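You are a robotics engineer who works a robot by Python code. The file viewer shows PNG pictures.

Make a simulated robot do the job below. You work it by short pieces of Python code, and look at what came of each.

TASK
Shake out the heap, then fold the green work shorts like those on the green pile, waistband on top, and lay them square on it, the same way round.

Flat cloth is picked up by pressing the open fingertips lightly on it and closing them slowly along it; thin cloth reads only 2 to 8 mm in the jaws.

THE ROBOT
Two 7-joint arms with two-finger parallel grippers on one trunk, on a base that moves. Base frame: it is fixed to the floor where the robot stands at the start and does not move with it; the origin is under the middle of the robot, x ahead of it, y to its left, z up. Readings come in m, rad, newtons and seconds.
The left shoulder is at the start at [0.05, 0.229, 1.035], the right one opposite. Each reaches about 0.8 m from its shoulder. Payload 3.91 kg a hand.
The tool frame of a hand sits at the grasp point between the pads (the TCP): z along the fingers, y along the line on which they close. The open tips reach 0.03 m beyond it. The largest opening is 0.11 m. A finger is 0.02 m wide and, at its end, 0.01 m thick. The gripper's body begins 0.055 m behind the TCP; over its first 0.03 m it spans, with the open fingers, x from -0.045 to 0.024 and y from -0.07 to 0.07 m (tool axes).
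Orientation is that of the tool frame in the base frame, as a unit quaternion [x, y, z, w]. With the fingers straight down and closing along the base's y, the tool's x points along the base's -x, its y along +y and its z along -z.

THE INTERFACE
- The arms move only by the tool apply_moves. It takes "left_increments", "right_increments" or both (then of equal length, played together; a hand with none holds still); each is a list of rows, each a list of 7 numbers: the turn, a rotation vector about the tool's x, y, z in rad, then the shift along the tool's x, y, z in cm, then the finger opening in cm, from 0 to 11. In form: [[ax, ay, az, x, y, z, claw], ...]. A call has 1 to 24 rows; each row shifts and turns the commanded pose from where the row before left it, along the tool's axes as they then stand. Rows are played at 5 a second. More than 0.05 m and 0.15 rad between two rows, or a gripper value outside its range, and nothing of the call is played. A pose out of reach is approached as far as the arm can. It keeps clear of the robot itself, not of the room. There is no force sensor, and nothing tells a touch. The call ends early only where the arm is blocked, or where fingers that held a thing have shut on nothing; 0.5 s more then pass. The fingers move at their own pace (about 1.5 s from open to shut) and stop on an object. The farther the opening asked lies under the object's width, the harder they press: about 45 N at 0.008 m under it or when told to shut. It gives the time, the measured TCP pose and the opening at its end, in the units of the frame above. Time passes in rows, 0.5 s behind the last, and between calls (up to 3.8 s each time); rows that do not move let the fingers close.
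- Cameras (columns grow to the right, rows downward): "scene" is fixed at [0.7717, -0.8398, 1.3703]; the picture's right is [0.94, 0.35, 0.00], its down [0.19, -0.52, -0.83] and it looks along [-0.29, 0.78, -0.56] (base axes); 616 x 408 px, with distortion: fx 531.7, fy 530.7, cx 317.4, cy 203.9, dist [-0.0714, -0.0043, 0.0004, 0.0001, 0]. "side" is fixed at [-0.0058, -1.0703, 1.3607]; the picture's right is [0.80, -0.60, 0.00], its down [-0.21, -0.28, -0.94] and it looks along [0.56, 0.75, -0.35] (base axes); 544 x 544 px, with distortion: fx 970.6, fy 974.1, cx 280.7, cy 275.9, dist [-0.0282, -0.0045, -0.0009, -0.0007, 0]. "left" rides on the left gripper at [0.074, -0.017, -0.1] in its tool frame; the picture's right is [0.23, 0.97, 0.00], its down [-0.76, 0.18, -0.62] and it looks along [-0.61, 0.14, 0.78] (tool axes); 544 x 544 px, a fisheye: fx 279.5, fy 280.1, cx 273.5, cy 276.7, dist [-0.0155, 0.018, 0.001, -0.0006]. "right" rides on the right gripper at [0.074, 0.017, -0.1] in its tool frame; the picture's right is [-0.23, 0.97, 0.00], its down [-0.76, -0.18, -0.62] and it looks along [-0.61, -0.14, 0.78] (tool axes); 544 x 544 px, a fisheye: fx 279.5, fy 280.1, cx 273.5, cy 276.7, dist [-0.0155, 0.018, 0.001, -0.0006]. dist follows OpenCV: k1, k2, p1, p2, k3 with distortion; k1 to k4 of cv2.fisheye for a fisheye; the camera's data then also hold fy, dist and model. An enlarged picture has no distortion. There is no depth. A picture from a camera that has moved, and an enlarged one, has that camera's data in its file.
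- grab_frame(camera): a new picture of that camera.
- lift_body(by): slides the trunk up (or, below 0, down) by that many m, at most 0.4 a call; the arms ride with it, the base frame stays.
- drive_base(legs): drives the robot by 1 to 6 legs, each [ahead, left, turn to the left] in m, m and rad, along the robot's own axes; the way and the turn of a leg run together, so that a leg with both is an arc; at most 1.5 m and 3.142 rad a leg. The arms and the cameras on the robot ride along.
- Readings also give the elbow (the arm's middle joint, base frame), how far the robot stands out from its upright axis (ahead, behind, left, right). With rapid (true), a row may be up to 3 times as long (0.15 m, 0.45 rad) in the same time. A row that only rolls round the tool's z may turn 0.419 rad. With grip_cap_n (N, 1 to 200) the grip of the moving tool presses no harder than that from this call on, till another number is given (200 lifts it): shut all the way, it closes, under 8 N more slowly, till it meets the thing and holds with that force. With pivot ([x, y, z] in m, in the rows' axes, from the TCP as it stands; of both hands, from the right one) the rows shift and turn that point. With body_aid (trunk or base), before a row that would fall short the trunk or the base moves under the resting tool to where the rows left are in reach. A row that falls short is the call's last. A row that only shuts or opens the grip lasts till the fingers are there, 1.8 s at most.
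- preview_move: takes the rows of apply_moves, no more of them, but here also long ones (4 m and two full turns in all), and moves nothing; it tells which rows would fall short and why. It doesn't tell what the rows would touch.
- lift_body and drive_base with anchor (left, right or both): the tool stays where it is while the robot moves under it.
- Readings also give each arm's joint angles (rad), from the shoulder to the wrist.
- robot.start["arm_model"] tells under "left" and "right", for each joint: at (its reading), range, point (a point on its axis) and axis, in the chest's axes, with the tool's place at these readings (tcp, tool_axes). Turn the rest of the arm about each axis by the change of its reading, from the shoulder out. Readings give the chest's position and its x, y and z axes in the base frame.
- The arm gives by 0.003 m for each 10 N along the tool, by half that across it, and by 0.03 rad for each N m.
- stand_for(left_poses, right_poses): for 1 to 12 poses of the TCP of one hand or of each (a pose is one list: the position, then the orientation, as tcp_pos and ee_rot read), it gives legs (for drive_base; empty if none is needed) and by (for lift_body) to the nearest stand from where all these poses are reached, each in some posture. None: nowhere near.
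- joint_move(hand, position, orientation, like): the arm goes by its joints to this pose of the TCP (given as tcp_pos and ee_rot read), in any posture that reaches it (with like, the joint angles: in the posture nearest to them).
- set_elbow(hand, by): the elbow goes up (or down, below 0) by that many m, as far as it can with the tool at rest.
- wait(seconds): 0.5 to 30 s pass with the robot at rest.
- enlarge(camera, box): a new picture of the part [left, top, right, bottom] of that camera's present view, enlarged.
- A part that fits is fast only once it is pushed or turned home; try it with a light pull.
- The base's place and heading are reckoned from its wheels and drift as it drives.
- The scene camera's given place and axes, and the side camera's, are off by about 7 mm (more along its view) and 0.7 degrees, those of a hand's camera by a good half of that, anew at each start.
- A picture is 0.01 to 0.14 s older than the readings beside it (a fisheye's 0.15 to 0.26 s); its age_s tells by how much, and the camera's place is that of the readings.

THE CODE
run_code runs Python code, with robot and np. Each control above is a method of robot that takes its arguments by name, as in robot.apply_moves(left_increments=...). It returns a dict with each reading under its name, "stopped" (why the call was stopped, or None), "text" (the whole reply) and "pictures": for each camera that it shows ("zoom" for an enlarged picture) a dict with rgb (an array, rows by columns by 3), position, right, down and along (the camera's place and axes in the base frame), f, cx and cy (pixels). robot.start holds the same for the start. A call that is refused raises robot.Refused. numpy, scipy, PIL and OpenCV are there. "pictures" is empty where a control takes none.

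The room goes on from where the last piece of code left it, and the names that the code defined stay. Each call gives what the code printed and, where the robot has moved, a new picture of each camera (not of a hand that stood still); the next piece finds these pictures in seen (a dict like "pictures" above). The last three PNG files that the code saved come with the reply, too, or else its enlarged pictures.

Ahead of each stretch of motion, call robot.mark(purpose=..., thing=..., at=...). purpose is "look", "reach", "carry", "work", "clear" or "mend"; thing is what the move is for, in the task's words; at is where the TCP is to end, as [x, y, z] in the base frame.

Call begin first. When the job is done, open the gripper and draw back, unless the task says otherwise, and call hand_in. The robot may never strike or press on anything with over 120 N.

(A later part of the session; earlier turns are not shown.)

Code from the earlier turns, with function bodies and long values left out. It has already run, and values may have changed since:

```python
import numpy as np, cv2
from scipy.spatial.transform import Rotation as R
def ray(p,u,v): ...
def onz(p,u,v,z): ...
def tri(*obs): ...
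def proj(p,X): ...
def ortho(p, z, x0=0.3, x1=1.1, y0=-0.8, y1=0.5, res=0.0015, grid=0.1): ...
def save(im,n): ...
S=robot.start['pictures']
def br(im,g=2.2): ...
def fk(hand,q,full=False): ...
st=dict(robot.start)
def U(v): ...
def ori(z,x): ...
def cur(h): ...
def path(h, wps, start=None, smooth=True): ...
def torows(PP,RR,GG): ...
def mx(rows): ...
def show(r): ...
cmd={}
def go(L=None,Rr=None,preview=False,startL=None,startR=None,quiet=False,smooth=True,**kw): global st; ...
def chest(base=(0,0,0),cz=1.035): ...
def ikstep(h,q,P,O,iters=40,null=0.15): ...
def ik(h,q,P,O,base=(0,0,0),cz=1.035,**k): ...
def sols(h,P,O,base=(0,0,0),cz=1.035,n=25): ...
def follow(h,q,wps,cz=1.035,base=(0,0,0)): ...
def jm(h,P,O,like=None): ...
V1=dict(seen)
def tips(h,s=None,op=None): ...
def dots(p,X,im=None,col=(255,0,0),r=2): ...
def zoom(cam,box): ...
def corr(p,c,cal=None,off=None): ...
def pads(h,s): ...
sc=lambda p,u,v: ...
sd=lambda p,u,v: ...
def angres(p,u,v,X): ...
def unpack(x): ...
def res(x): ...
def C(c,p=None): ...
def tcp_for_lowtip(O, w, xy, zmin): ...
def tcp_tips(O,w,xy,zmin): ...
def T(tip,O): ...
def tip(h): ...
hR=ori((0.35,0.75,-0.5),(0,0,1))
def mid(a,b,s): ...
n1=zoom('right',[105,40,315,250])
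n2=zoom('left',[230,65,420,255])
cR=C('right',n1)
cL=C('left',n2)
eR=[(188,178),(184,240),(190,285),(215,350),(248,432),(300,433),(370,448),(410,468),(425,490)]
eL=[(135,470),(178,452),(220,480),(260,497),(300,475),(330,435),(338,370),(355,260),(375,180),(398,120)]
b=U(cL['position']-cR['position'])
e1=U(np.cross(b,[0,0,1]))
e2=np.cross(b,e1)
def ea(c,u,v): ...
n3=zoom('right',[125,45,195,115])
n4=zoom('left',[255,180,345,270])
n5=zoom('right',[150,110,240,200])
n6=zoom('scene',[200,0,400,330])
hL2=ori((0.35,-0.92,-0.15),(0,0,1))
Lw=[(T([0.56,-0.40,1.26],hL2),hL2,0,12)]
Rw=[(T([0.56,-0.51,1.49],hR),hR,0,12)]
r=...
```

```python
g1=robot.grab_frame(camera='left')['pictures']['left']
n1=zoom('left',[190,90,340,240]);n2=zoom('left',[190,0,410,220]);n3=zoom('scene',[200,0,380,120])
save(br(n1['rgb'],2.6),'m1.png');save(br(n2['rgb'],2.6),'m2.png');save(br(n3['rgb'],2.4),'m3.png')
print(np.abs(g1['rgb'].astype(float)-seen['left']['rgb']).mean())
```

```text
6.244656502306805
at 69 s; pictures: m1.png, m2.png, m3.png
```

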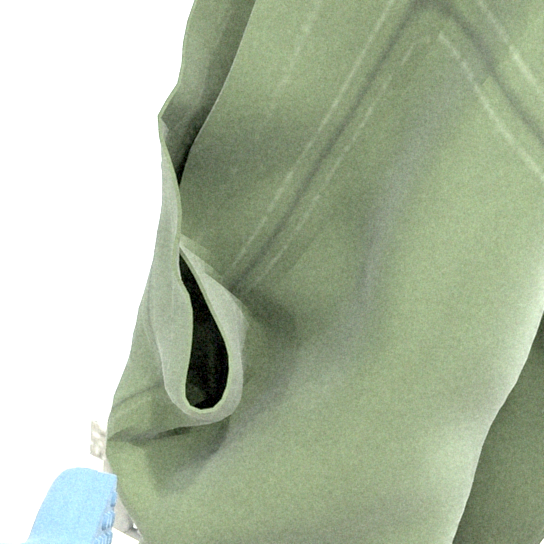

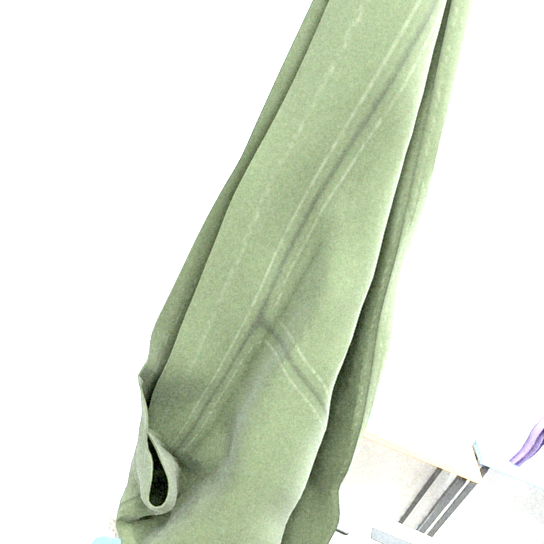

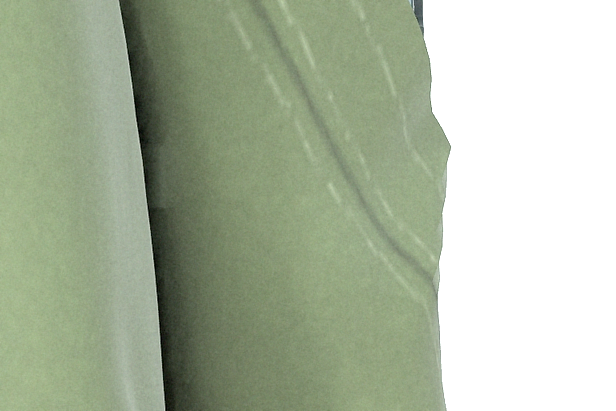

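```python
cL=C('left',n1);cS=C('scene',n3)
print('kink',tri((cL,160,120),(cS,450,147)))
print('line',tri((cL,112,415),(cS,437,285)))
o,d=ray(cL,208,415)
for t in np.arange(0.16,0.34,0.02): 
    X=o+d*t;print(round(t,2),X,round(np.linalg.norm(X-tip('right')),3),proj(C('right'),X),proj(C('scene'),X))
n4=zoom('right',[225,180,345,300]);save(br(n4['rgb'],2),'m1.png')
print(tips('left'))
```

```text
kink (array([ 0.6378, -0.4334,  1.2457]), [0.0015, 0.0015])
line (array([ 0.6126, -0.3706,  1.1862]), [0.0024, 0.0024])
0.16 [ 0.5567 -0.316   1.2371] 0.32 [[236.86   221.8991]] [[292.3448  12.3343]]
0.18 [ 0.5634 -0.3316  1.2265] 0.319 [[246.3998 229.2947]] [[292.8459  26.9257]]
0.2 [ 0.57   -0.3472  1.2159] 0.32 [[255.907  236.6989]] [[293.3676  42.0446]]
0.22 [ 0.5767 -0.3628  1.2053] 0.321 [[265.3458 244.0834]] [[293.9108  57.7136]]
0.24 [ 0.5833 -0.3784  1.1947] 0.324 [[274.6813 251.4201]] [[294.4767  73.9558]]
0.26 [ 0.59   -0.394   1.1841] 0.329 [[283.8809 258.6822]] [[295.0663  90.7955]]
0.28 [ 0.5966 -0.4096  1.1735] 0.334 [[292.9147 265.8446]] [[295.6807 108.2576]]
0.3 [ 0.6032 -0.4252  1.1629] 0.341 [[301.7558 272.8844]] [[296.3212 126.368 ]]
0.32 [ 0.6099 -0.4408  1.1523] 0.348 [[310.3813 279.7815]] [[296.989  145.1535]]
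[[ 0.5617 -0.2918  1.2113]
 [ 0.5629 -0.2948  1.231 ]
 [ 0.571  -0.2882  1.2113]
 [ 0.5722 -0.2912  1.231 ]
 [ 0.4965 -0.317   1.2112]
 [ 0.4977 -0.32    1.2309]
 [ 0.4872 -0.3206  1.2112]
 [ 0.4883 -0.3236  1.2309]]
at 73 s; pictures: m1.png
```

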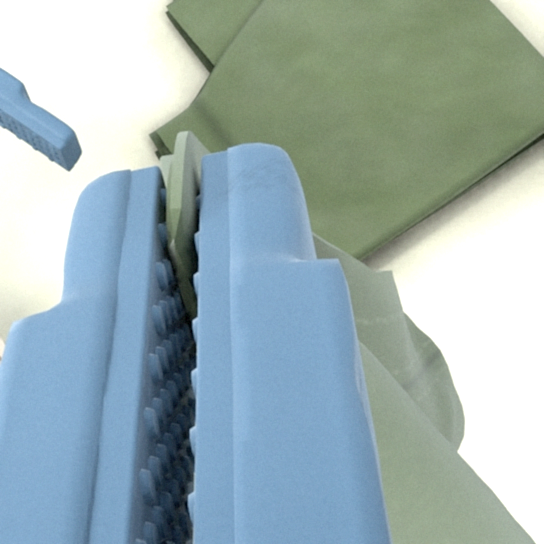

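```python
loop1=(cL,208,415)
hL3=ori((0.38,-0.92,0.10),(0,0,1))
robot.mark(purpose='reach',thing='left waistband corner of the green work shorts',at=[0.575,-0.35,1.2])
r=go([(T([0.563,-0.325,1.19],hL3),hL3,5,5)],startL=cmd['left'])
n1=zoom('left',[190,100,350,260]);cL2=C('left',n1)
save(dots(cL2,[o+d*t for t in (0.2,0.22,0.24,0.26,0.28)],br(n1['rgb'],2.6)),'m1.png')
```

```text
left rows (5, np.float64(0.051), np.float64(1.03))
left err mm [-0.   4.3  1.6] rad 0.011
stopped None
time 74.9
left_tcp_pos [0.5516, -0.2931, 1.1886]
left_opening 0.05
left_joint angles [1.218, 1.1, -1.098, 2.012, -0.417, 0.332, -1.183]
left_elbow [0.2718, 0.092, 1.112]
right_tcp_pos [0.5493, -0.5356, 1.505]
right_opening 0.0036
right_joint angles [2.506, 0.503, -1.658, 0.85, -0.588, 1.459, -0.426]
right_elbow [0.2941, -0.766, 1.3831]
robot x, y, heading [0.0779, -0.4044, 0.004]
chest position [0.0744, -0.406, 1.1574]
at 75 s; pictures: scene, left, side, m1.png
```

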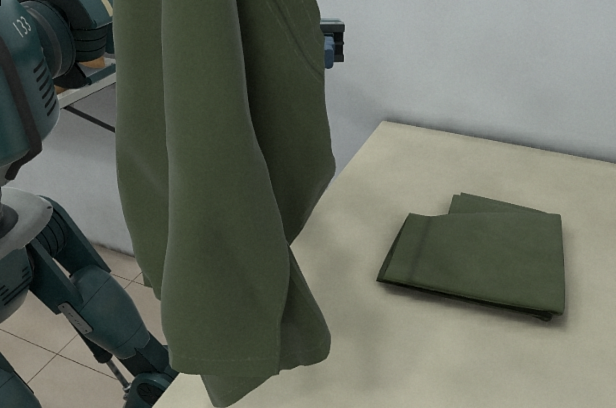

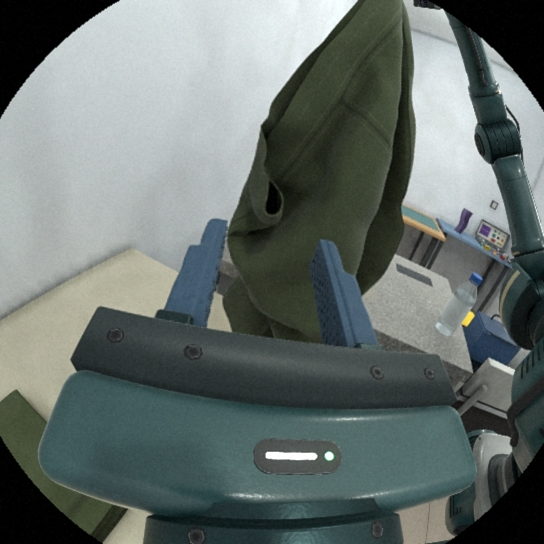

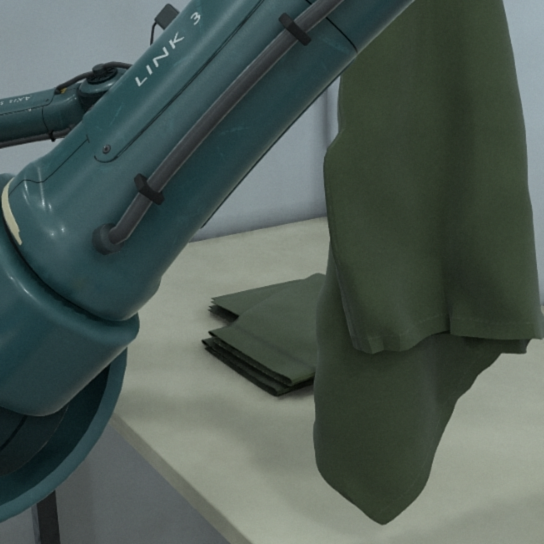

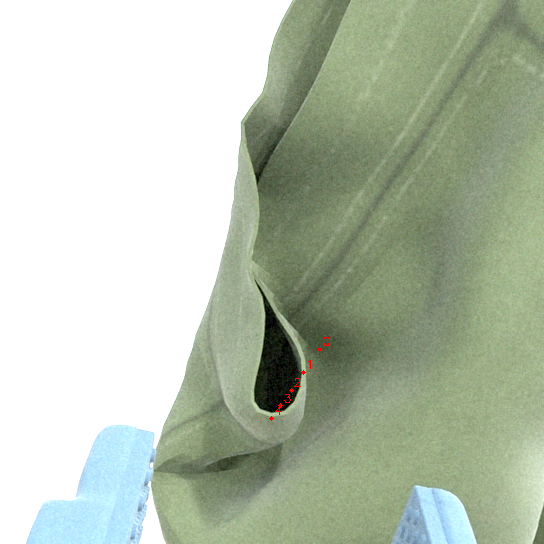

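```python
X,e=tri(loop1,(cL2,275,415));print(X,e,'kink',tri((cL,160,120),(cL2,242,122)))
tg=X+np.array([0,0,0.006])+0.02*hL3.apply([0,0,1])
robot.mark(purpose='reach',thing='left waistband corner of the green work shorts',at=[float(x) for x in T(tg,hL3)])
r=go([(T(tg,hL3)-0.04*hL3.apply([0,0,1]),hL3,4.2,4),(T(tg,hL3),hL3,4.0,4)],startL=cmd['left'])
n1=zoom('left',[180,130,370,320]);cL3=C('left',n1)
n4=zoom('right',[225,180,345,300])
save(np.hstack([dots(cL3,[X],br(n1['rgb'],2.6)),br(n4['rgb'],2)]),'m1.png')
```

```text
[ 0.5944 -0.4048  1.1767] [0.0002, 0.0002] kink (array([ 0.6301, -0.4235,  1.2484]), [0.0006, 0.0006])
left rows (8, np.float64(0.0), np.float64(1.94))
left err mm [-0.1  4.9  0.7] rad 0.008
stopped None
time 77.6
left_tcp_pos [0.5905, -0.3907, 1.1824]
left_opening 0.0395
left_joint angles [1.384, 0.789, -1.311, 1.861, -0.538, 0.15, -1.105]
left_elbow [0.3519, 0.0302, 1.119]
right_tcp_pos [0.5494, -0.5354, 1.5049]
right_opening 0.0036
right_joint angles [2.506, 0.503, -1.658, 0.85, -0.588, 1.459, -0.426]
right_elbow [0.2941, -0.766, 1.3831]
robot x, y, heading [0.0779, -0.4044, 0.004]
chest position [0.0745, -0.406, 1.1574]
at 78 s; pictures: scene, left, side, m1.png
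```

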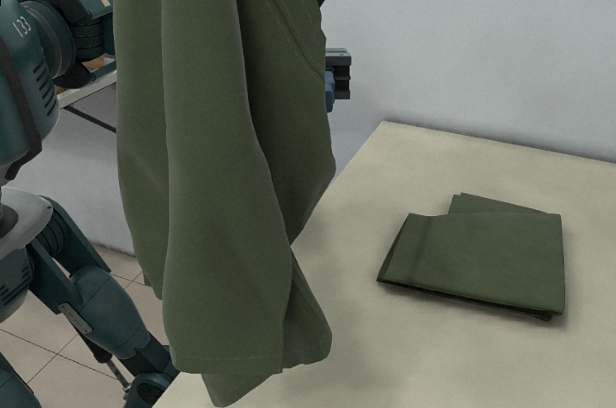

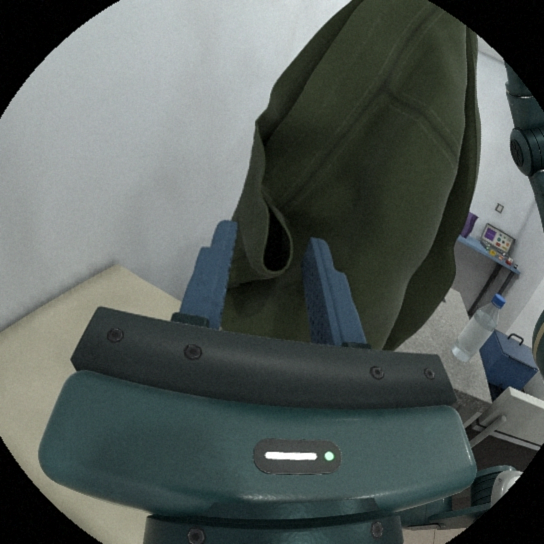

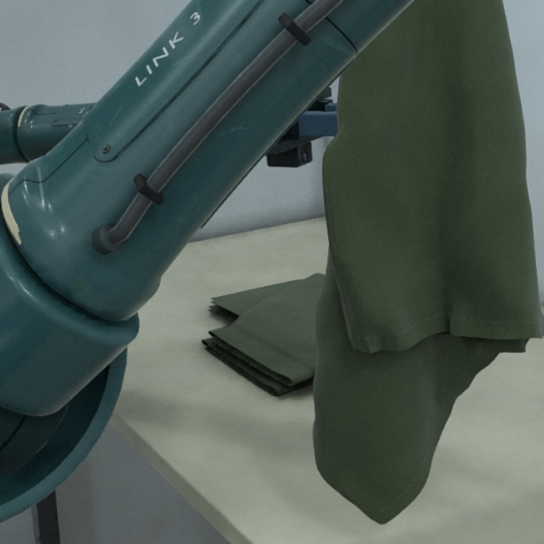

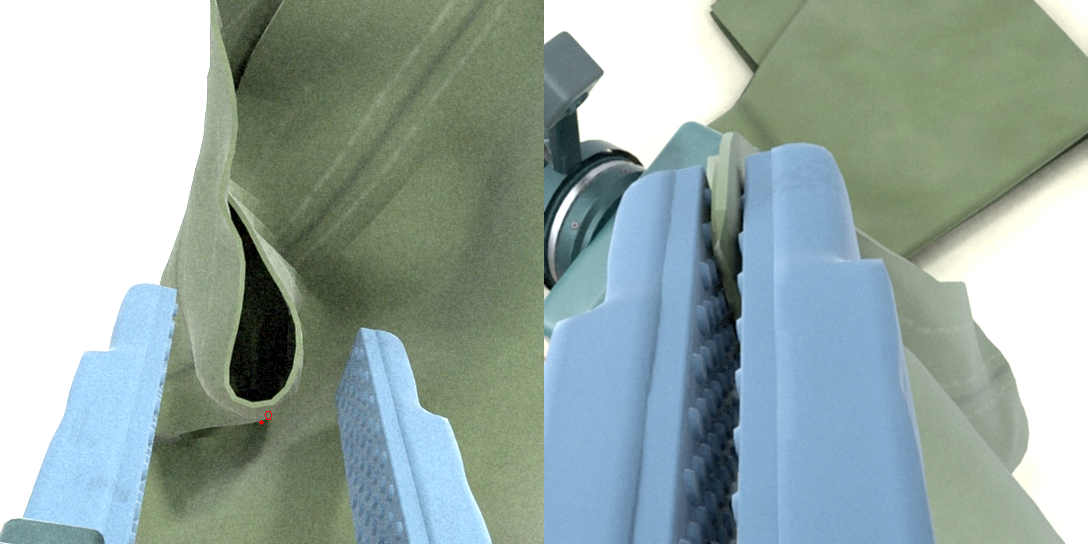

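```python
X3,e=tri(loop1,(cL2,275,415),(cL3,255,403));p,o=cur('left');print(X3,e,'in tool',o.inv().apply(X3-p))
X4,e=tri((cL2,275,415),(cL3,255,403));print(X4,e,o.inv().apply(X4-p))
X5,e=tri((cL,181,250),(cL2,255,275),(cL3,229,200));print('loop top',X5,e,o.inv().apply(X5-p))
```

```text
[ 0.5977 -0.4127  1.1736] [0.0018, 0.0011, 0.0022] in tool [-0.0109  0.0017  0.0222]
[ 0.6011 -0.4246  1.1688] [0.0008, 0.0008] [-0.0168  0.0031  0.034 ]
loop top [ 0.6251 -0.4398  1.2079] [0.0029, 0.0028, 0.0009] [ 0.02   -0.0132  0.0607]
at 78 s; pictures: none, as the robot has not moved
```

```python
pn=cmd['left'][0]+hL3.apply([-0.012,0.0,0.024])
robot.mark(purpose='reach',thing='left waistband corner of the green work shorts',at=[float(x) for x in pn])
r=go([(pn,hL3,3.6,3)],startL=cmd['left'],quiet=True)
n0=zoom('left',[180,150,370,340]);cL4=C('left',n0)
r=go([(pn,hL3,1.5,3),(pn,hL3,0,1)],startL=cmd['left'])
n1=zoom('left',[180,150,370,340])
save(np.hstack([br(n0['rgb'],2.6),br(n1['rgb'],2.6)]),'m1.png')
```

```text
left err mm [0.5 4.3 0.5] rad 0.007
left rows (4, np.float64(0.0), np.float64(0.0))
left err mm [-0.   4.6  0.3] rad 0.009
stopped None
time 86.0
left_tcp_pos [0.6001, -0.4142, 1.1725]
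left_opening 0.0084
left_joint angles [1.375, 0.709, -1.326, 1.806, -0.557, 0.124, -1.117]
left_elbow [0.3669, 0.0112, 1.1142]
right_tcp_pos [0.5495, -0.5355, 1.5049]
right_opening 0.0036
right_joint angles [2.506, 0.503, -1.658, 0.85, -0.588, 1.459, -0.426]
right_elbow [0.2941, -0.766, 1.3831]
robot x, y, heading [0.0779, -0.4044, 0.004]
chest position [0.0745, -0.406, 1.1574]
at 86 s; pictures: scene, left, side, m1.png
```

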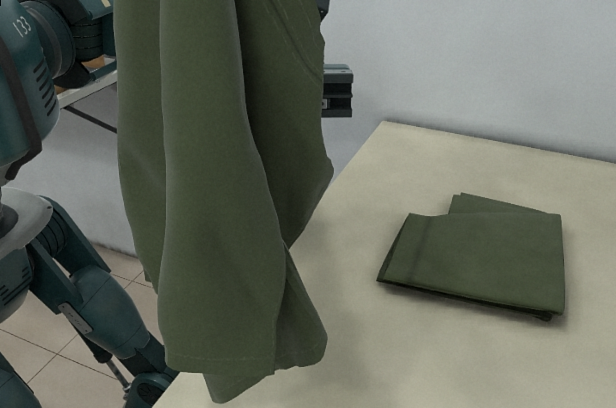

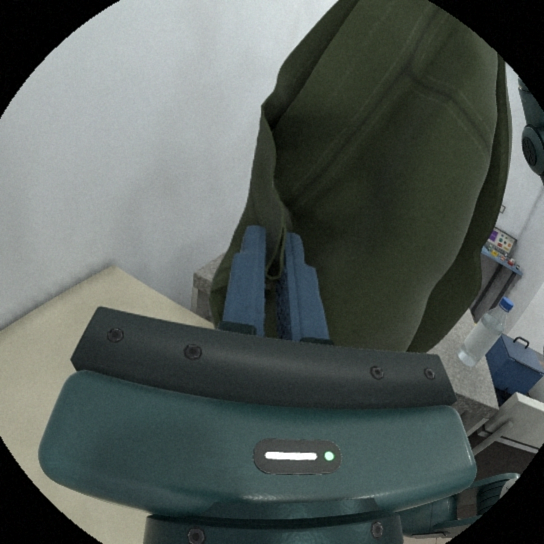

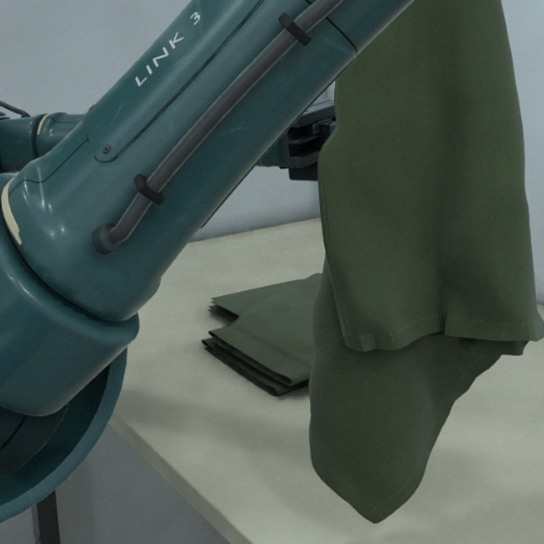

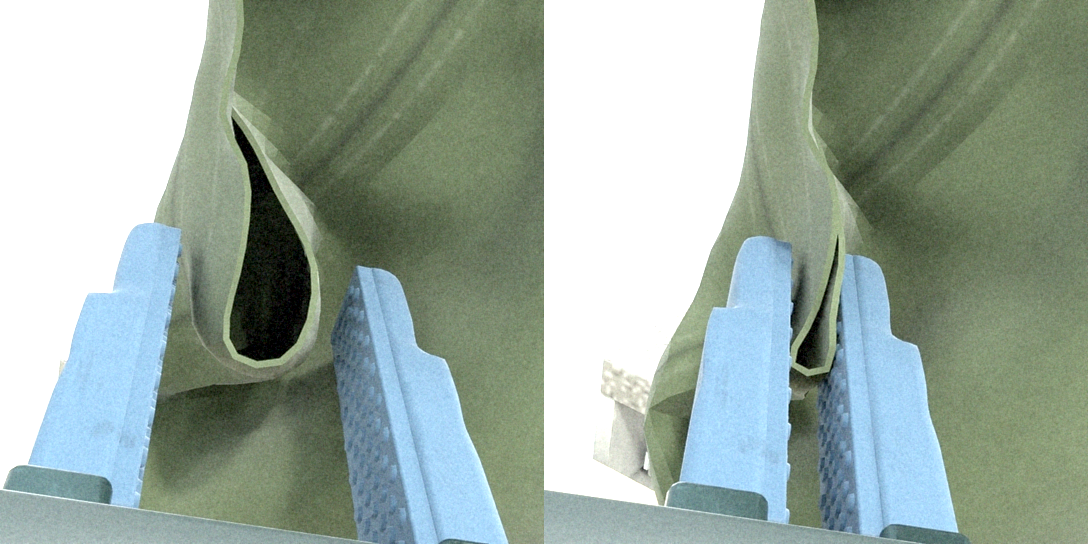

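```python
hL4=ori((0.33,-0.70,-0.63),(0,0,1))
Lw=[(T([0.58,-0.345,1.29],mid(hL3,hL4,0.55)),mid(hL3,hL4,0.55),0,7),(T([0.55,-0.32,1.39],hL4),hL4,0,7)]
Rw=[(T([0.555,-0.58,1.44],hR),hR,0,7),(T([0.55,-0.65,1.39],hR),hR,0,7)]
robot.mark(purpose='work',thing='green work shorts (spread the waistband)',at=[float(x) for x in Lw[-1][0]])
r=go(Lw,Rw,startL=cmd['left'],startR=cmd['right'],preview=True)
if 'fall short' not in r['text']: r=go(Lw,Rw,startL=cmd['left'],startR=cmd['right'])
n1=zoom('right',[95,20,325,250]);n2=zoom('left',[210,20,440,250])
save(np.hstack([br(n1['rgb'],1.8),br(n2['rgb'],1.8)]),'m1.png')
print(tip('left'),tip('right'))
```

```text
left rows (14, np.float64(0.062), np.float64(2.79))
right rows (14, np.float64(0.0), np.float64(1.23))
every row is in reach
left rows (14, np.float64(0.062), np.float64(2.79))
right rows (14, np.float64(0.0), np.float64(1.23))
left err mm [-0.2  2.2  1.2] rad 0.011
right err mm [ 0.3 -2.9 -0.9] rad 0.006
stopped None
time 89.7
left_tcp_pos [0.5399, -0.2968, 1.4101]
left_opening 0.0084
left_joint angles [2.583, 0.614, -1.911, 1.269, -0.51, 1.257, -0.401]
left_elbow [0.2681, -0.0129, 1.3771]
right_tcp_pos [0.5394, -0.6762, 1.4046]
right_opening 0.0036
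right_joint angles [2.456, 0.962, -1.731, 1.213, -0.595, 1.456, -0.588]
right_elbow [0.251, -0.8768, 1.3039]
robot x, y, heading [0.0779, -0.4044, 0.004]
chest position [0.0747, -0.4059, 1.1567]
[ 0.5499 -0.3176  1.391 ] [ 0.5503 -0.653   1.3889]
at 90 s; pictures: scene, right, left, side, m1.png
```

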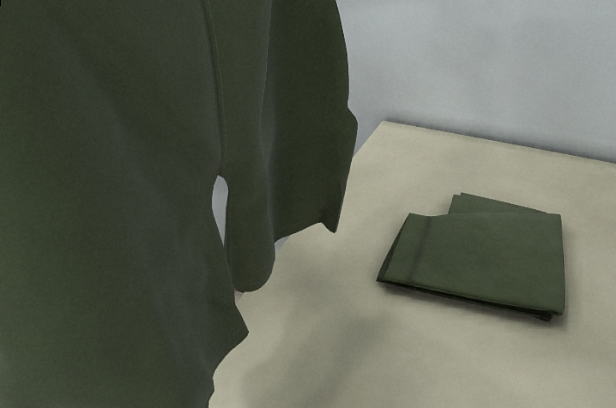

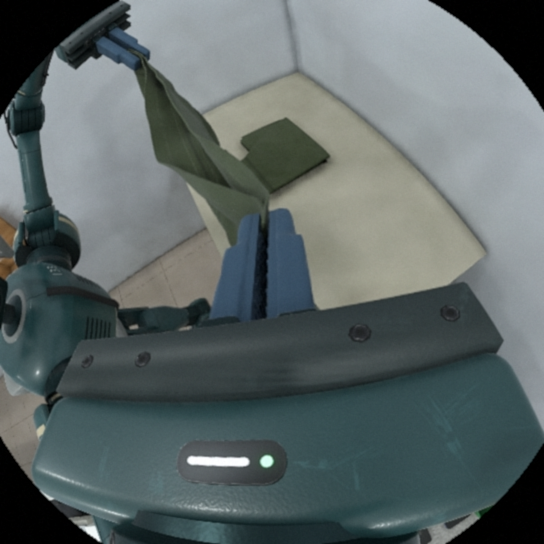

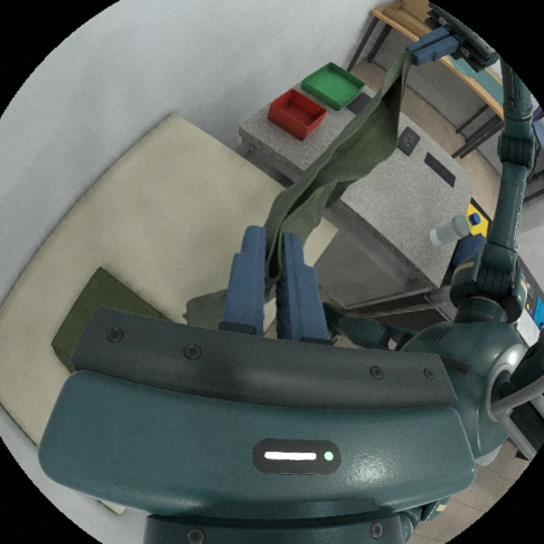

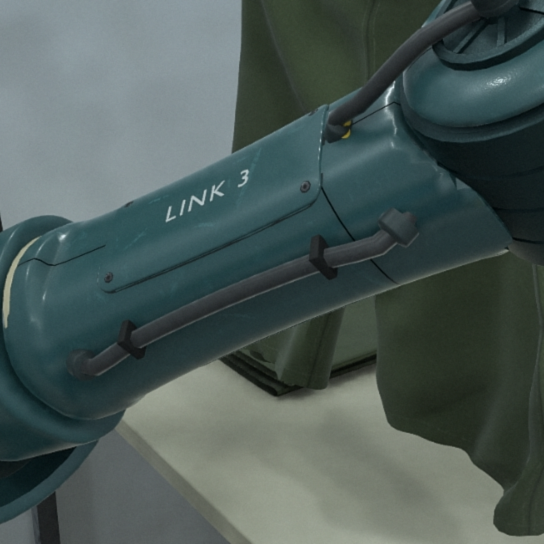

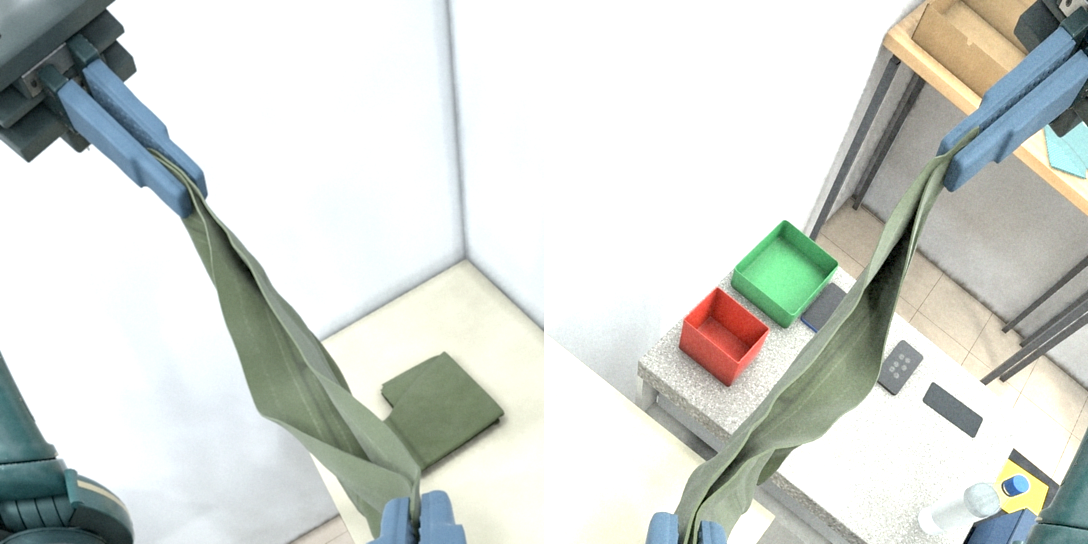

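```python
V5=dict(seen)
cA=C('left',V5['left']);cB=C('left',g1)
print('bottle cap',tri((cA,476,218),(cB,466,240)),'base',tri((cA,437,236),(cB,433,283)))
print('table far right',tri((cA,177,113),(cB,134,197),(C('right'),487,254)),'table near right',tri((cA,339,230),(cB,327,296),(C('left',V1['left']),84,44)))
print('table far left',tri((C('right'),298,72),(C('side',S['side']),325,217)))
o1=ortho(cA,0.9,-0.2,1.4,-1.6,-0.4,0.002,0.1);o2=ortho(C('right',S['right']),0.9,-0.2,1.4,-1.6,-0.4,0.002,0.1)
save(np.hstack([br(o1,1.1),br(o2,1.1)]),'o.png')
```

```text
bottle cap (array([ 0.1504, -0.8758,  1.0504]), [0.0015, 0.0015]) base (array([ 0.1533, -0.8708,  0.8763]), [0.0026, 0.0026])
table far right (array([ 1.1388, -0.7516,  0.7863]), [0.0048, 0.003, 0.0022]) table near right (array([ 0.4372, -0.6892,  0.8154]), [0.0033, 0.0041, 0.0073])
table far left (array([1.2357, 0.4301, 0.7763]), [0.0057, 0.0057])
at 90 s; pictures: o.png
```

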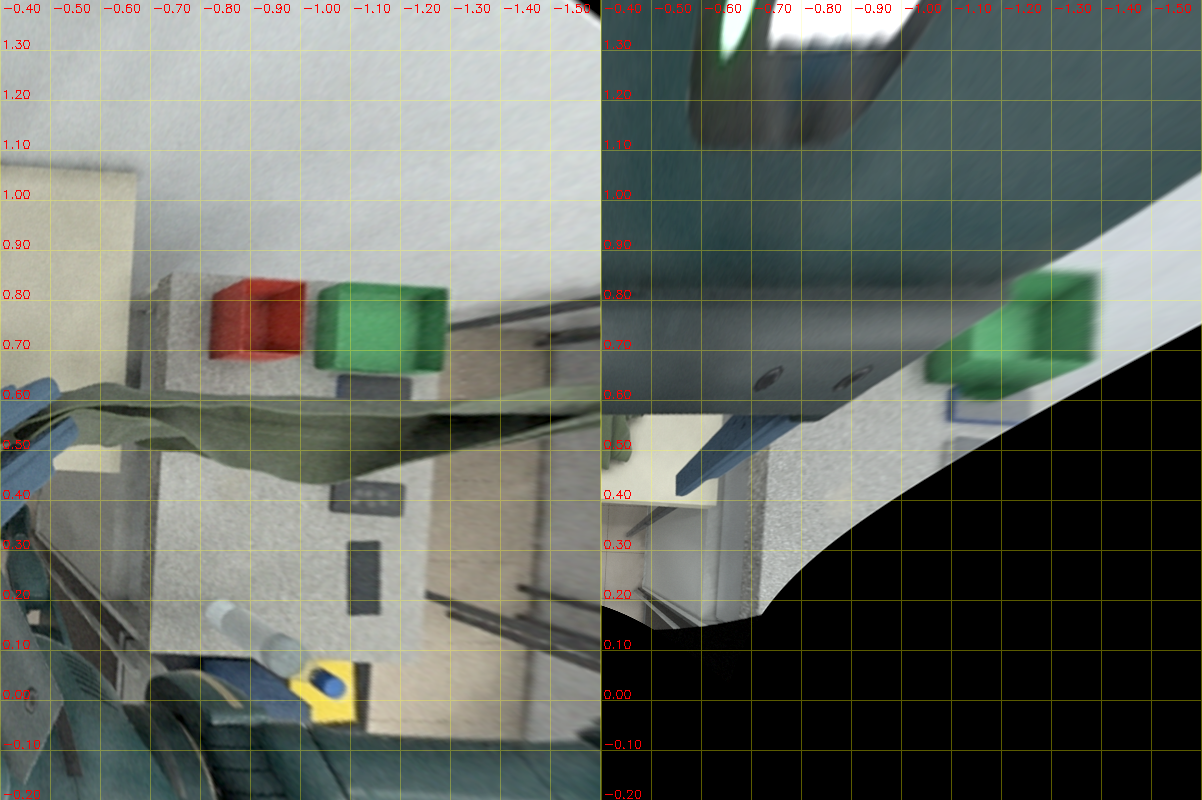

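```python
hR2=ori((0.35,0.68,-0.62),(0,0,1))
yl,yr=-0.295,-0.648
robot.mark(purpose='work',thing='green work shorts (shake out)',at=[0.53,-0.66,1.42])
def both(x,z,n): return (T([x,yl,z],hL4),hL4,0,n),(T([x,yr,z],hR2),hR2,0,n)
r=go([both(0.54,1.38,4)[0]],[both(0.54,1.38,4)[1]],startL=cmd['left'],startR=cmd['right'],quiet=True)
seq=[]
for i in range(3): seq+=[both(0.50,1.48,1),both(0.50,1.48,1),both(0.55,1.37,1),both(0.55,1.37,1)]
seq+=[both(0.52,1.40,3),both(0.52,1.40,3)]
Lw=[s[0] for s in seq];Rw=[s[1] for s in seq]
r=go(Lw,Rw,startL=cmd['left'],startR=cmd['right'],smooth=False,preview=True)
if 'fall short' not in r['text']: r=go(Lw,Rw,startL=cmd['left'],startR=cmd['right'],smooth=False,rapid=True)
n1=zoom('right',[95,20,325,250]);n2=zoom('left',[210,20,440,250])
save(np.hstack([br(n1['rgb'],1.8),br(n2['rgb'],1.8)]),'m1.png')
print(tip('left'),tip('right'))
```

```text
left err mm [-0.2  0.8  1.1] rad 0.01
right err mm [ 0.5 -1.1 -0.9] rad 0.007
left rows (18, np.float64(0.0), np.float64(12.08))
right rows (18, np.float64(0.0), np.float64(12.08))
every row is in reach
left rows (18, np.float64(0.0), np.float64(12.08))
right rows (18, np.float64(0.0), np.float64(12.08))
left err mm [-10.3   2.1  57.9] rad 0.01
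right err mm [-9.9 -1.8 55.7] rad 0.006
stopped stopped in row 3 (left hand): the held thing left the tool; the commanded pose is now the measured one
time 93.3
left_tcp_pos [0.4998, -0.2719, 1.4768]
left_opening 0.0
left_joint angles [2.672, 0.583, -1.866, 1.089, -0.475, 1.461, -0.377]
left_elbow [0.2499, -0.022, 1.3949]
right_tcp_pos [0.4994, -0.6705, 1.4746]
right_opening 0.0036
right_joint angles [2.597, 0.773, -1.707, 0.96, -0.651, 1.723, -0.476]
right_elbow [0.2511, -0.836, 1.3571]
robot x, y, heading [0.0779, -0.4044, 0.004]
chest position [0.0739, -0.4061, 1.1566]
[ 0.5098 -0.2927  1.4577] [ 0.5102 -0.6499  1.4557]
at 94 s; pictures: scene, right, left, side, m1.png
```

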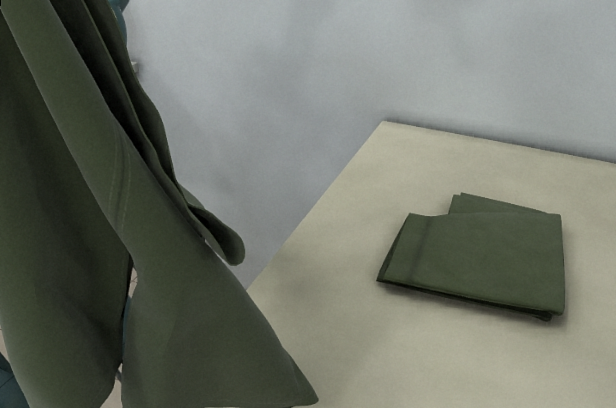

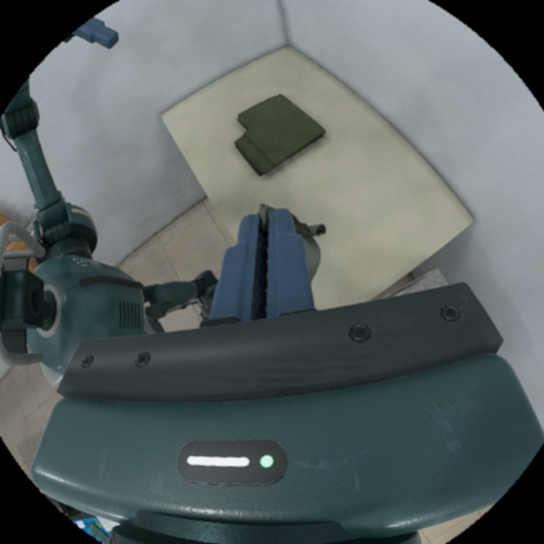

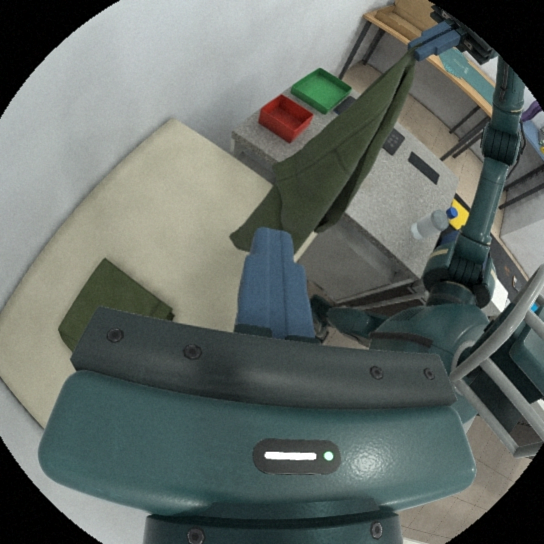

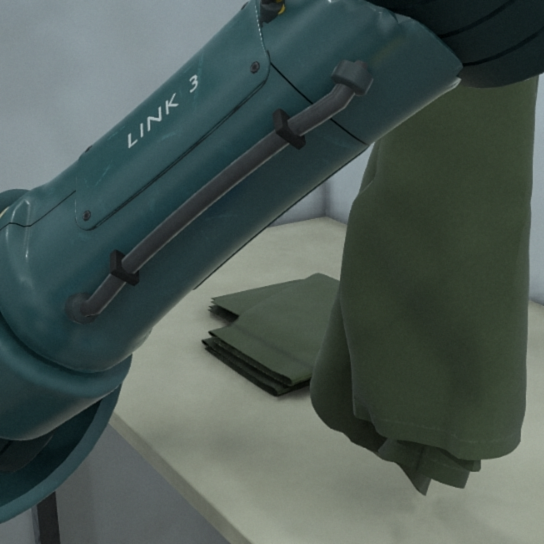

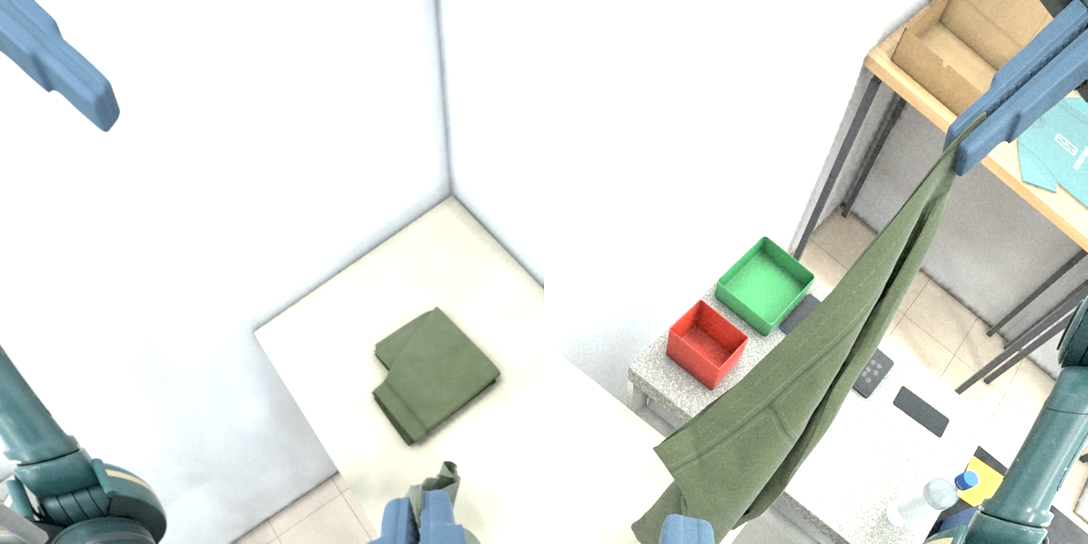

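```python
robot.mark(purpose='mend',thing='left waistband corner of the green work shorts',at=[0.53,-0.29,1.19])
Lw=[(T([0.545,-0.30,1.19],hL3),hL3,5,14)];Rw=[(T([0.55,-0.53,1.50],hR),hR,0,14)]
r=go(Lw,Rw,preview=True)
if 'fall short' not in r['text']: r=go(Lw,Rw)
```

```text
left rows (14, np.float64(0.057), np.float64(2.08))
right rows (14, np.float64(0.01), np.float64(0.93))
every row is in reach
left rows (14, np.float64(0.057), np.float64(2.08))
right rows (14, np.float64(0.01), np.float64(0.93))
left err mm [0.3 0.  0.1] rad 0.004
right err mm [ 1.4  0.2 -0.8] rad 0.003
stopped None
time 97.5
left_tcp_pos [0.5339, -0.2724, 1.1871]
left_opening 0.0502
left_joint angles [1.424, 1.227, -1.363, 2.066, 0.045, 0.346, -1.593]
left_elbow [0.244, 0.109, 1.1429]
right_tcp_pos [0.5405, -0.5531, 1.5147]
right_opening 0.0036
right_joint angles [2.512, 0.515, -1.62, 0.812, -0.613, 1.518, -0.422]
right_elbow [0.291, -0.7691, 1.3829]
robot x, y, heading [0.0779, -0.4044, 0.004]
chest position [0.0744, -0.4061, 1.1571]
at 98 s; pictures: scene, right, left, side
```

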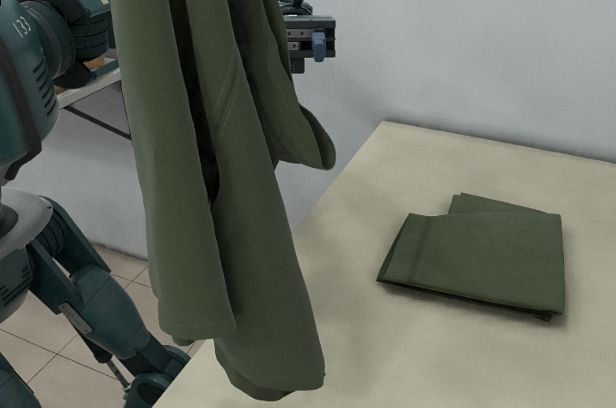

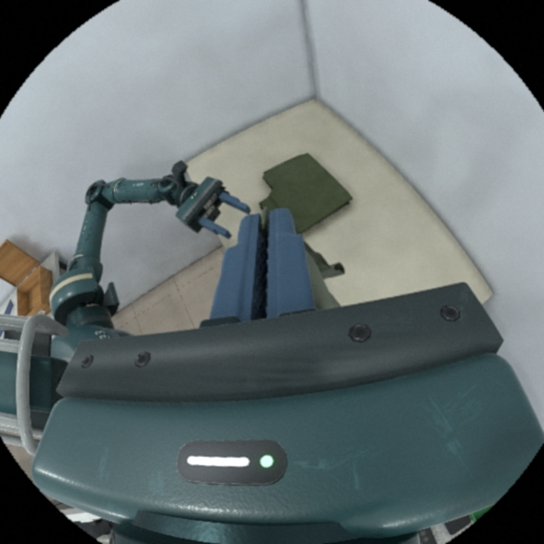

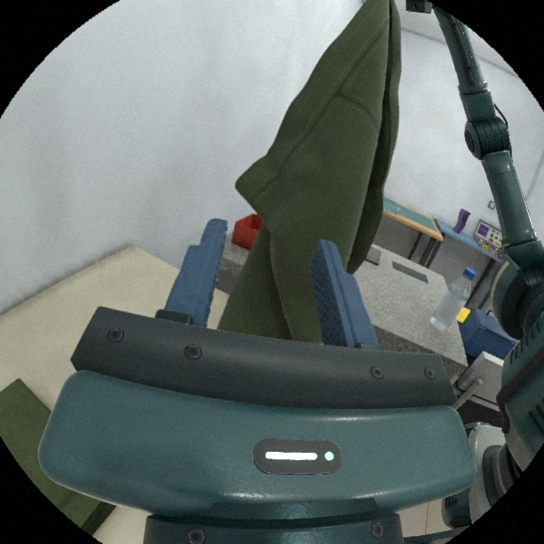

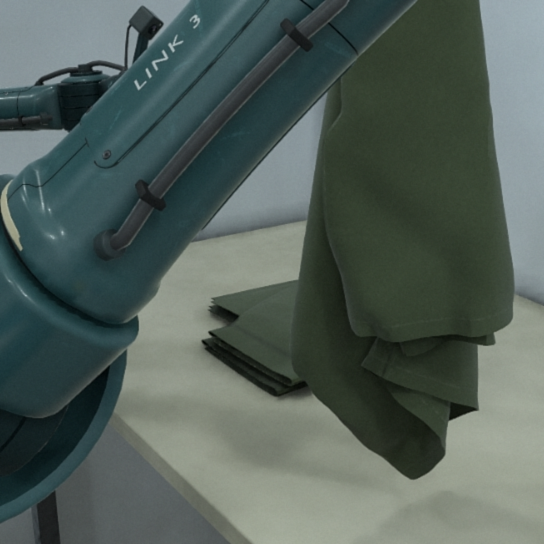

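```python
r=robot.wait(seconds=2);st.update(r)
n1=zoom('left',[205,120,335,250]);n2=zoom('scene',[235,80,375,185]);n3=zoom('right',[280,225,370,315])
save(br(n1['rgb'],2.6),'m1.png');save(br(n2['rgb'],2.4),'m2.png');save(br(n3['rgb'],2),'m3.png')
```

```text
at 104 s; pictures: scene, side, m1.png, m2.png, m3.png
```

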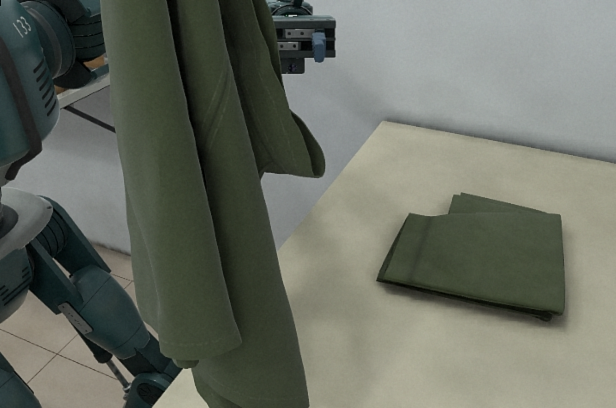

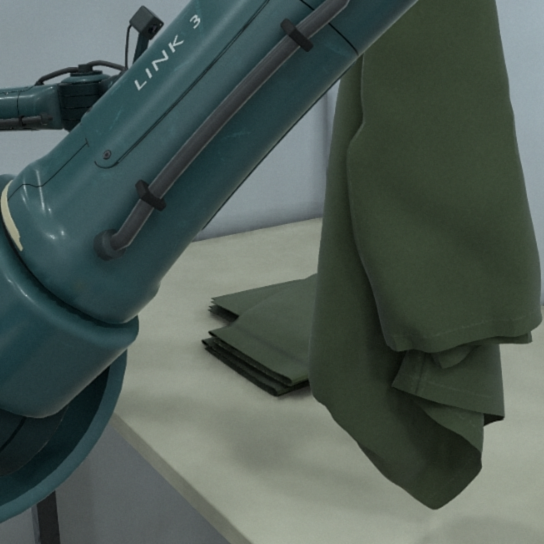

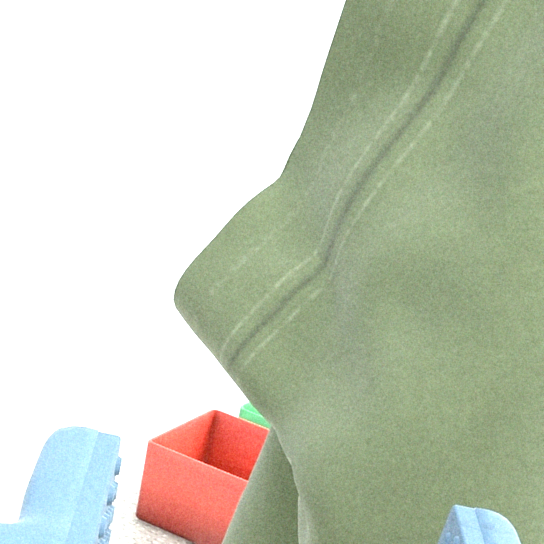

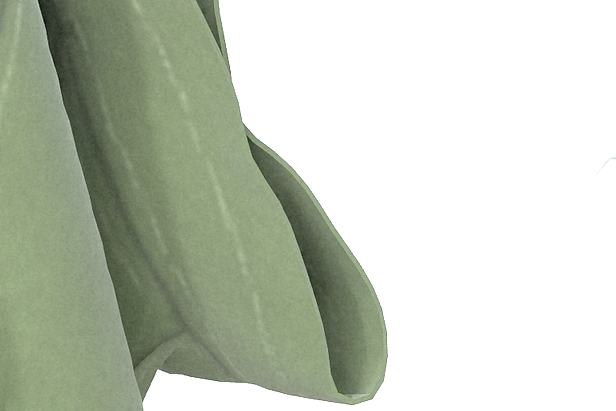

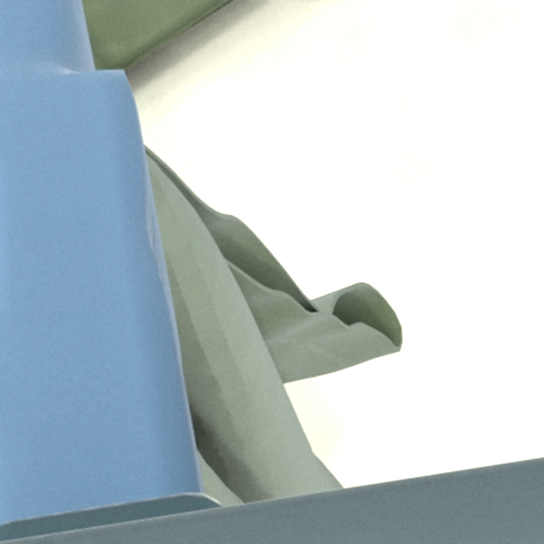

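```python
r=robot.wait(seconds=6);st.update(r)
n1=zoom('left',[205,120,335,250]);n2=zoom('scene',[235,80,375,185]);n3=zoom('right',[280,225,370,315])
save(br(n1['rgb'],2.6),'m1.png');save(br(n2['rgb'],2.4),'m2.png');save(br(n3['rgb'],2),'m3.png')
```

```text
at 115 s; pictures: scene, side, m1.png, m2.png, m3.png
```

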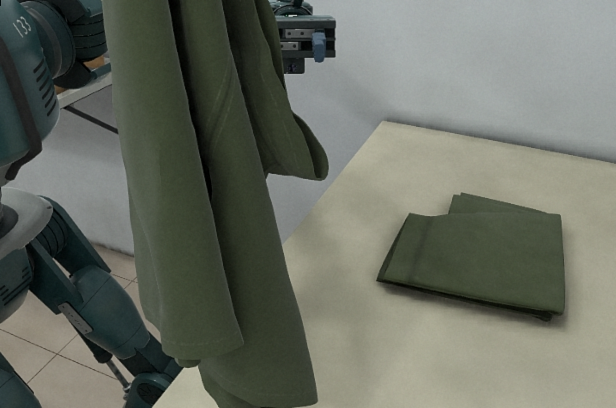

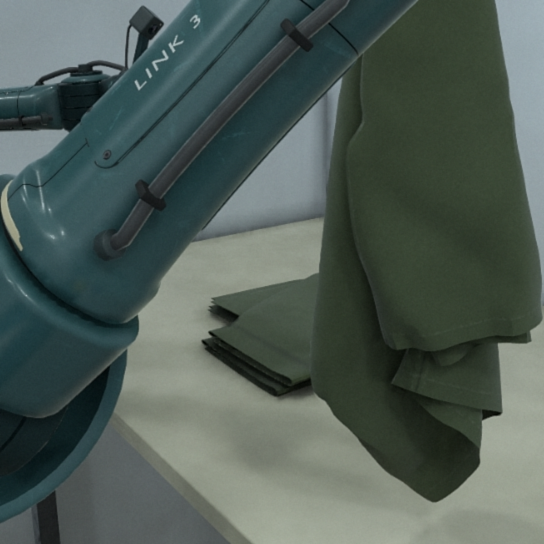

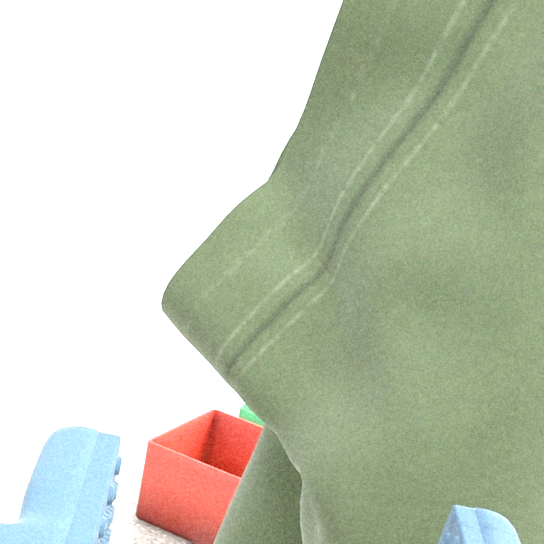

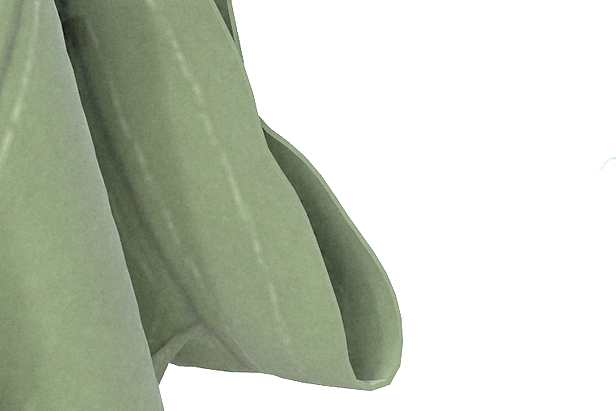

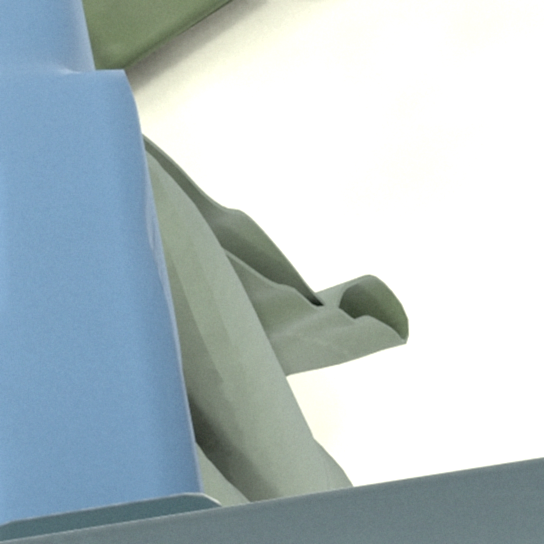

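```python
c1,c2,c3=C('left',n1),C('scene',n2),C('right',n3)
cor,e=tri((c1,164,308),(c2,368,387),(c3,407,340));print('corner',cor,e)
ln,e=tri((c1,225,375),(c2,258,373));print('seam at line',ln,e)
up,e=tri((c1,268,182),(c2,260,120),(c3,315,295));print('edge above',up,e)
print('az',np.degrees(np.arctan2(*(cor-ln)[[1,0]])),U(cor-ln),U(up-cor))
# try: right hand yawed by a, left wraps round
for yaw,cz,tp in [(50,1.157,(0.50,-0.50,1.46)),(50,1.25,(0.52,-0.50,1.50)),(70,1.25,(0.50,-0.50,1.50)),(80,1.28,(0.52,-0.52,1.50))]:
    O=R.from_euler('z',yaw,degrees=True)*hR
    q,ep,er,pts=ik('right',st['right_joint angles'],T(tp,O),O,(0.075,-0.406,0),cz);print(yaw,cz,np.round(q,2),round(ep,3),round(er,2),np.round(pts[3],2))
```

```text
corner [ 0.6563 -0.4975  1.1577] [0.0046, 0.0037, 0.0011]
seam at line [ 0.6251 -0.483   1.147 ] [0.0027, 0.0027]
edge above [ 0.6284 -0.4875  1.209 ] [0.0004, 0.0023, 0.0024]
az -24.918717431818866 [ 0.8663 -0.4025  0.2958] [-0.4708  0.1689  0.8659]
50 1.157 [ 2.31  0.12 -1.45  0.12 -0.28  2.01 -1.  ] 0.037 0.23 [ 0.35 -0.65  1.37]
50 1.25 [ 2.19  0.32 -1.45  0.53 -0.31  2.01 -1.03] 0.002 0.01 [ 0.37 -0.71  1.43]
70 1.25 [ 2.19  0.08 -1.44  0.12 -0.22  2.01 -1.21] 0.064 0.43 [ 0.38 -0.64  1.43]
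80 1.28 [ 2.13  0.05 -1.41  0.03 -0.28  2.01 -1.37] 0.076 0.63 [ 0.39 -0.63  1.45]
at 115 s; pictures: none, as the robot has not moved
```

```python
hR3=ori((0.36,0.28,-0.89),(-0.95,0.30,0))
q,ep,er,pts=ik('right',st['right_joint angles'],T((0.54,-0.53,1.50),hR3),hR3,(0.075,-0.406,0),1.24);print(np.round(q,2),round(ep,3),round(er,2),np.round(pts[3],2),(hR.inv()*hR3).magnitude())
robot.mark(purpose='mend',thing='green work shorts (turn the free corner to the left hand)',at=[0.53,-0.54,1.527])
r=robot.lift_body(by=0.085,anchor='both');st.update(r);show(r)
Rw=[(T((0.54,-0.53,1.50),hR3),hR3,0,20)]
r=go(None,Rw,preview=True)
if 'fall short' not in r['text']: 
    r=go(None,Rw)
    r=robot.wait(seconds=5);st.update(r)
n1=zoom('left',[205,120,355,270]);n2=zoom('scene',[205,20,375,185]);n3=zoom('right',[180,120,370,310])
save(br(n1['rgb'],2.6),'m1.png');save(br(n2['rgb'],2.4),'m2.png');save(br(n3['rgb'],2),'m3.png')
```

```text
[ 2.53  0.36 -1.62  0.89 -0.99  1.85 -2.04] 0.0 0.0 [ 0.3  -0.73  1.48] 1.8391151712038694
stopped None
time 117.6
left_tcp_pos [0.5343, -0.2727, 1.1863]
left_opening 0.0502
left_joint angles [1.086, 1.197, -1.253, 2.035, 0.155, 0.394, -1.932]
left_elbow [0.2412, 0.1051, 1.1859]
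right_tcp_pos [0.5407, -0.5542, 1.5141]
right_opening 0.0036
right_joint angles [2.461, 0.763, -1.686, 1.288, -0.625, 1.262, -0.38]
right_elbow [0.2779, -0.834, 1.425]
robot x, y, heading [0.0779, -0.4044, 0.004]
chest position [0.0746, -0.4059, 1.2415]
right rows (20, np.float64(0.092), np.float64(0.12))
every row is in reach
right rows (20, np.float64(0.092), np.float64(0.12))
right err mm [-0.3  0.4  0.6] rad 0.006
stopped None
time 122.6
left_tcp_pos [0.5343, -0.273, 1.1868]
left_opening 0.0502
left_joint angles [1.086, 1.197, -1.253, 2.035, 0.155, 0.394, -1.932]
left_elbow [0.2409, 0.1048, 1.1872]
right_tcp_pos [0.5289, -0.538, 1.5273]
right_opening 0.0036
right_joint angles [2.506, 0.37, -1.574, 0.902, -1.021, 1.864, -2.03]
right_elbow [0.302, -0.7271, 1.481]
robot x, y, heading [0.0779, -0.4044, 0.004]
chest position [0.0747, -0.4062, 1.2424]
at 128 s; pictures: scene, right, side, m1.png, m2.png, m3.png
```

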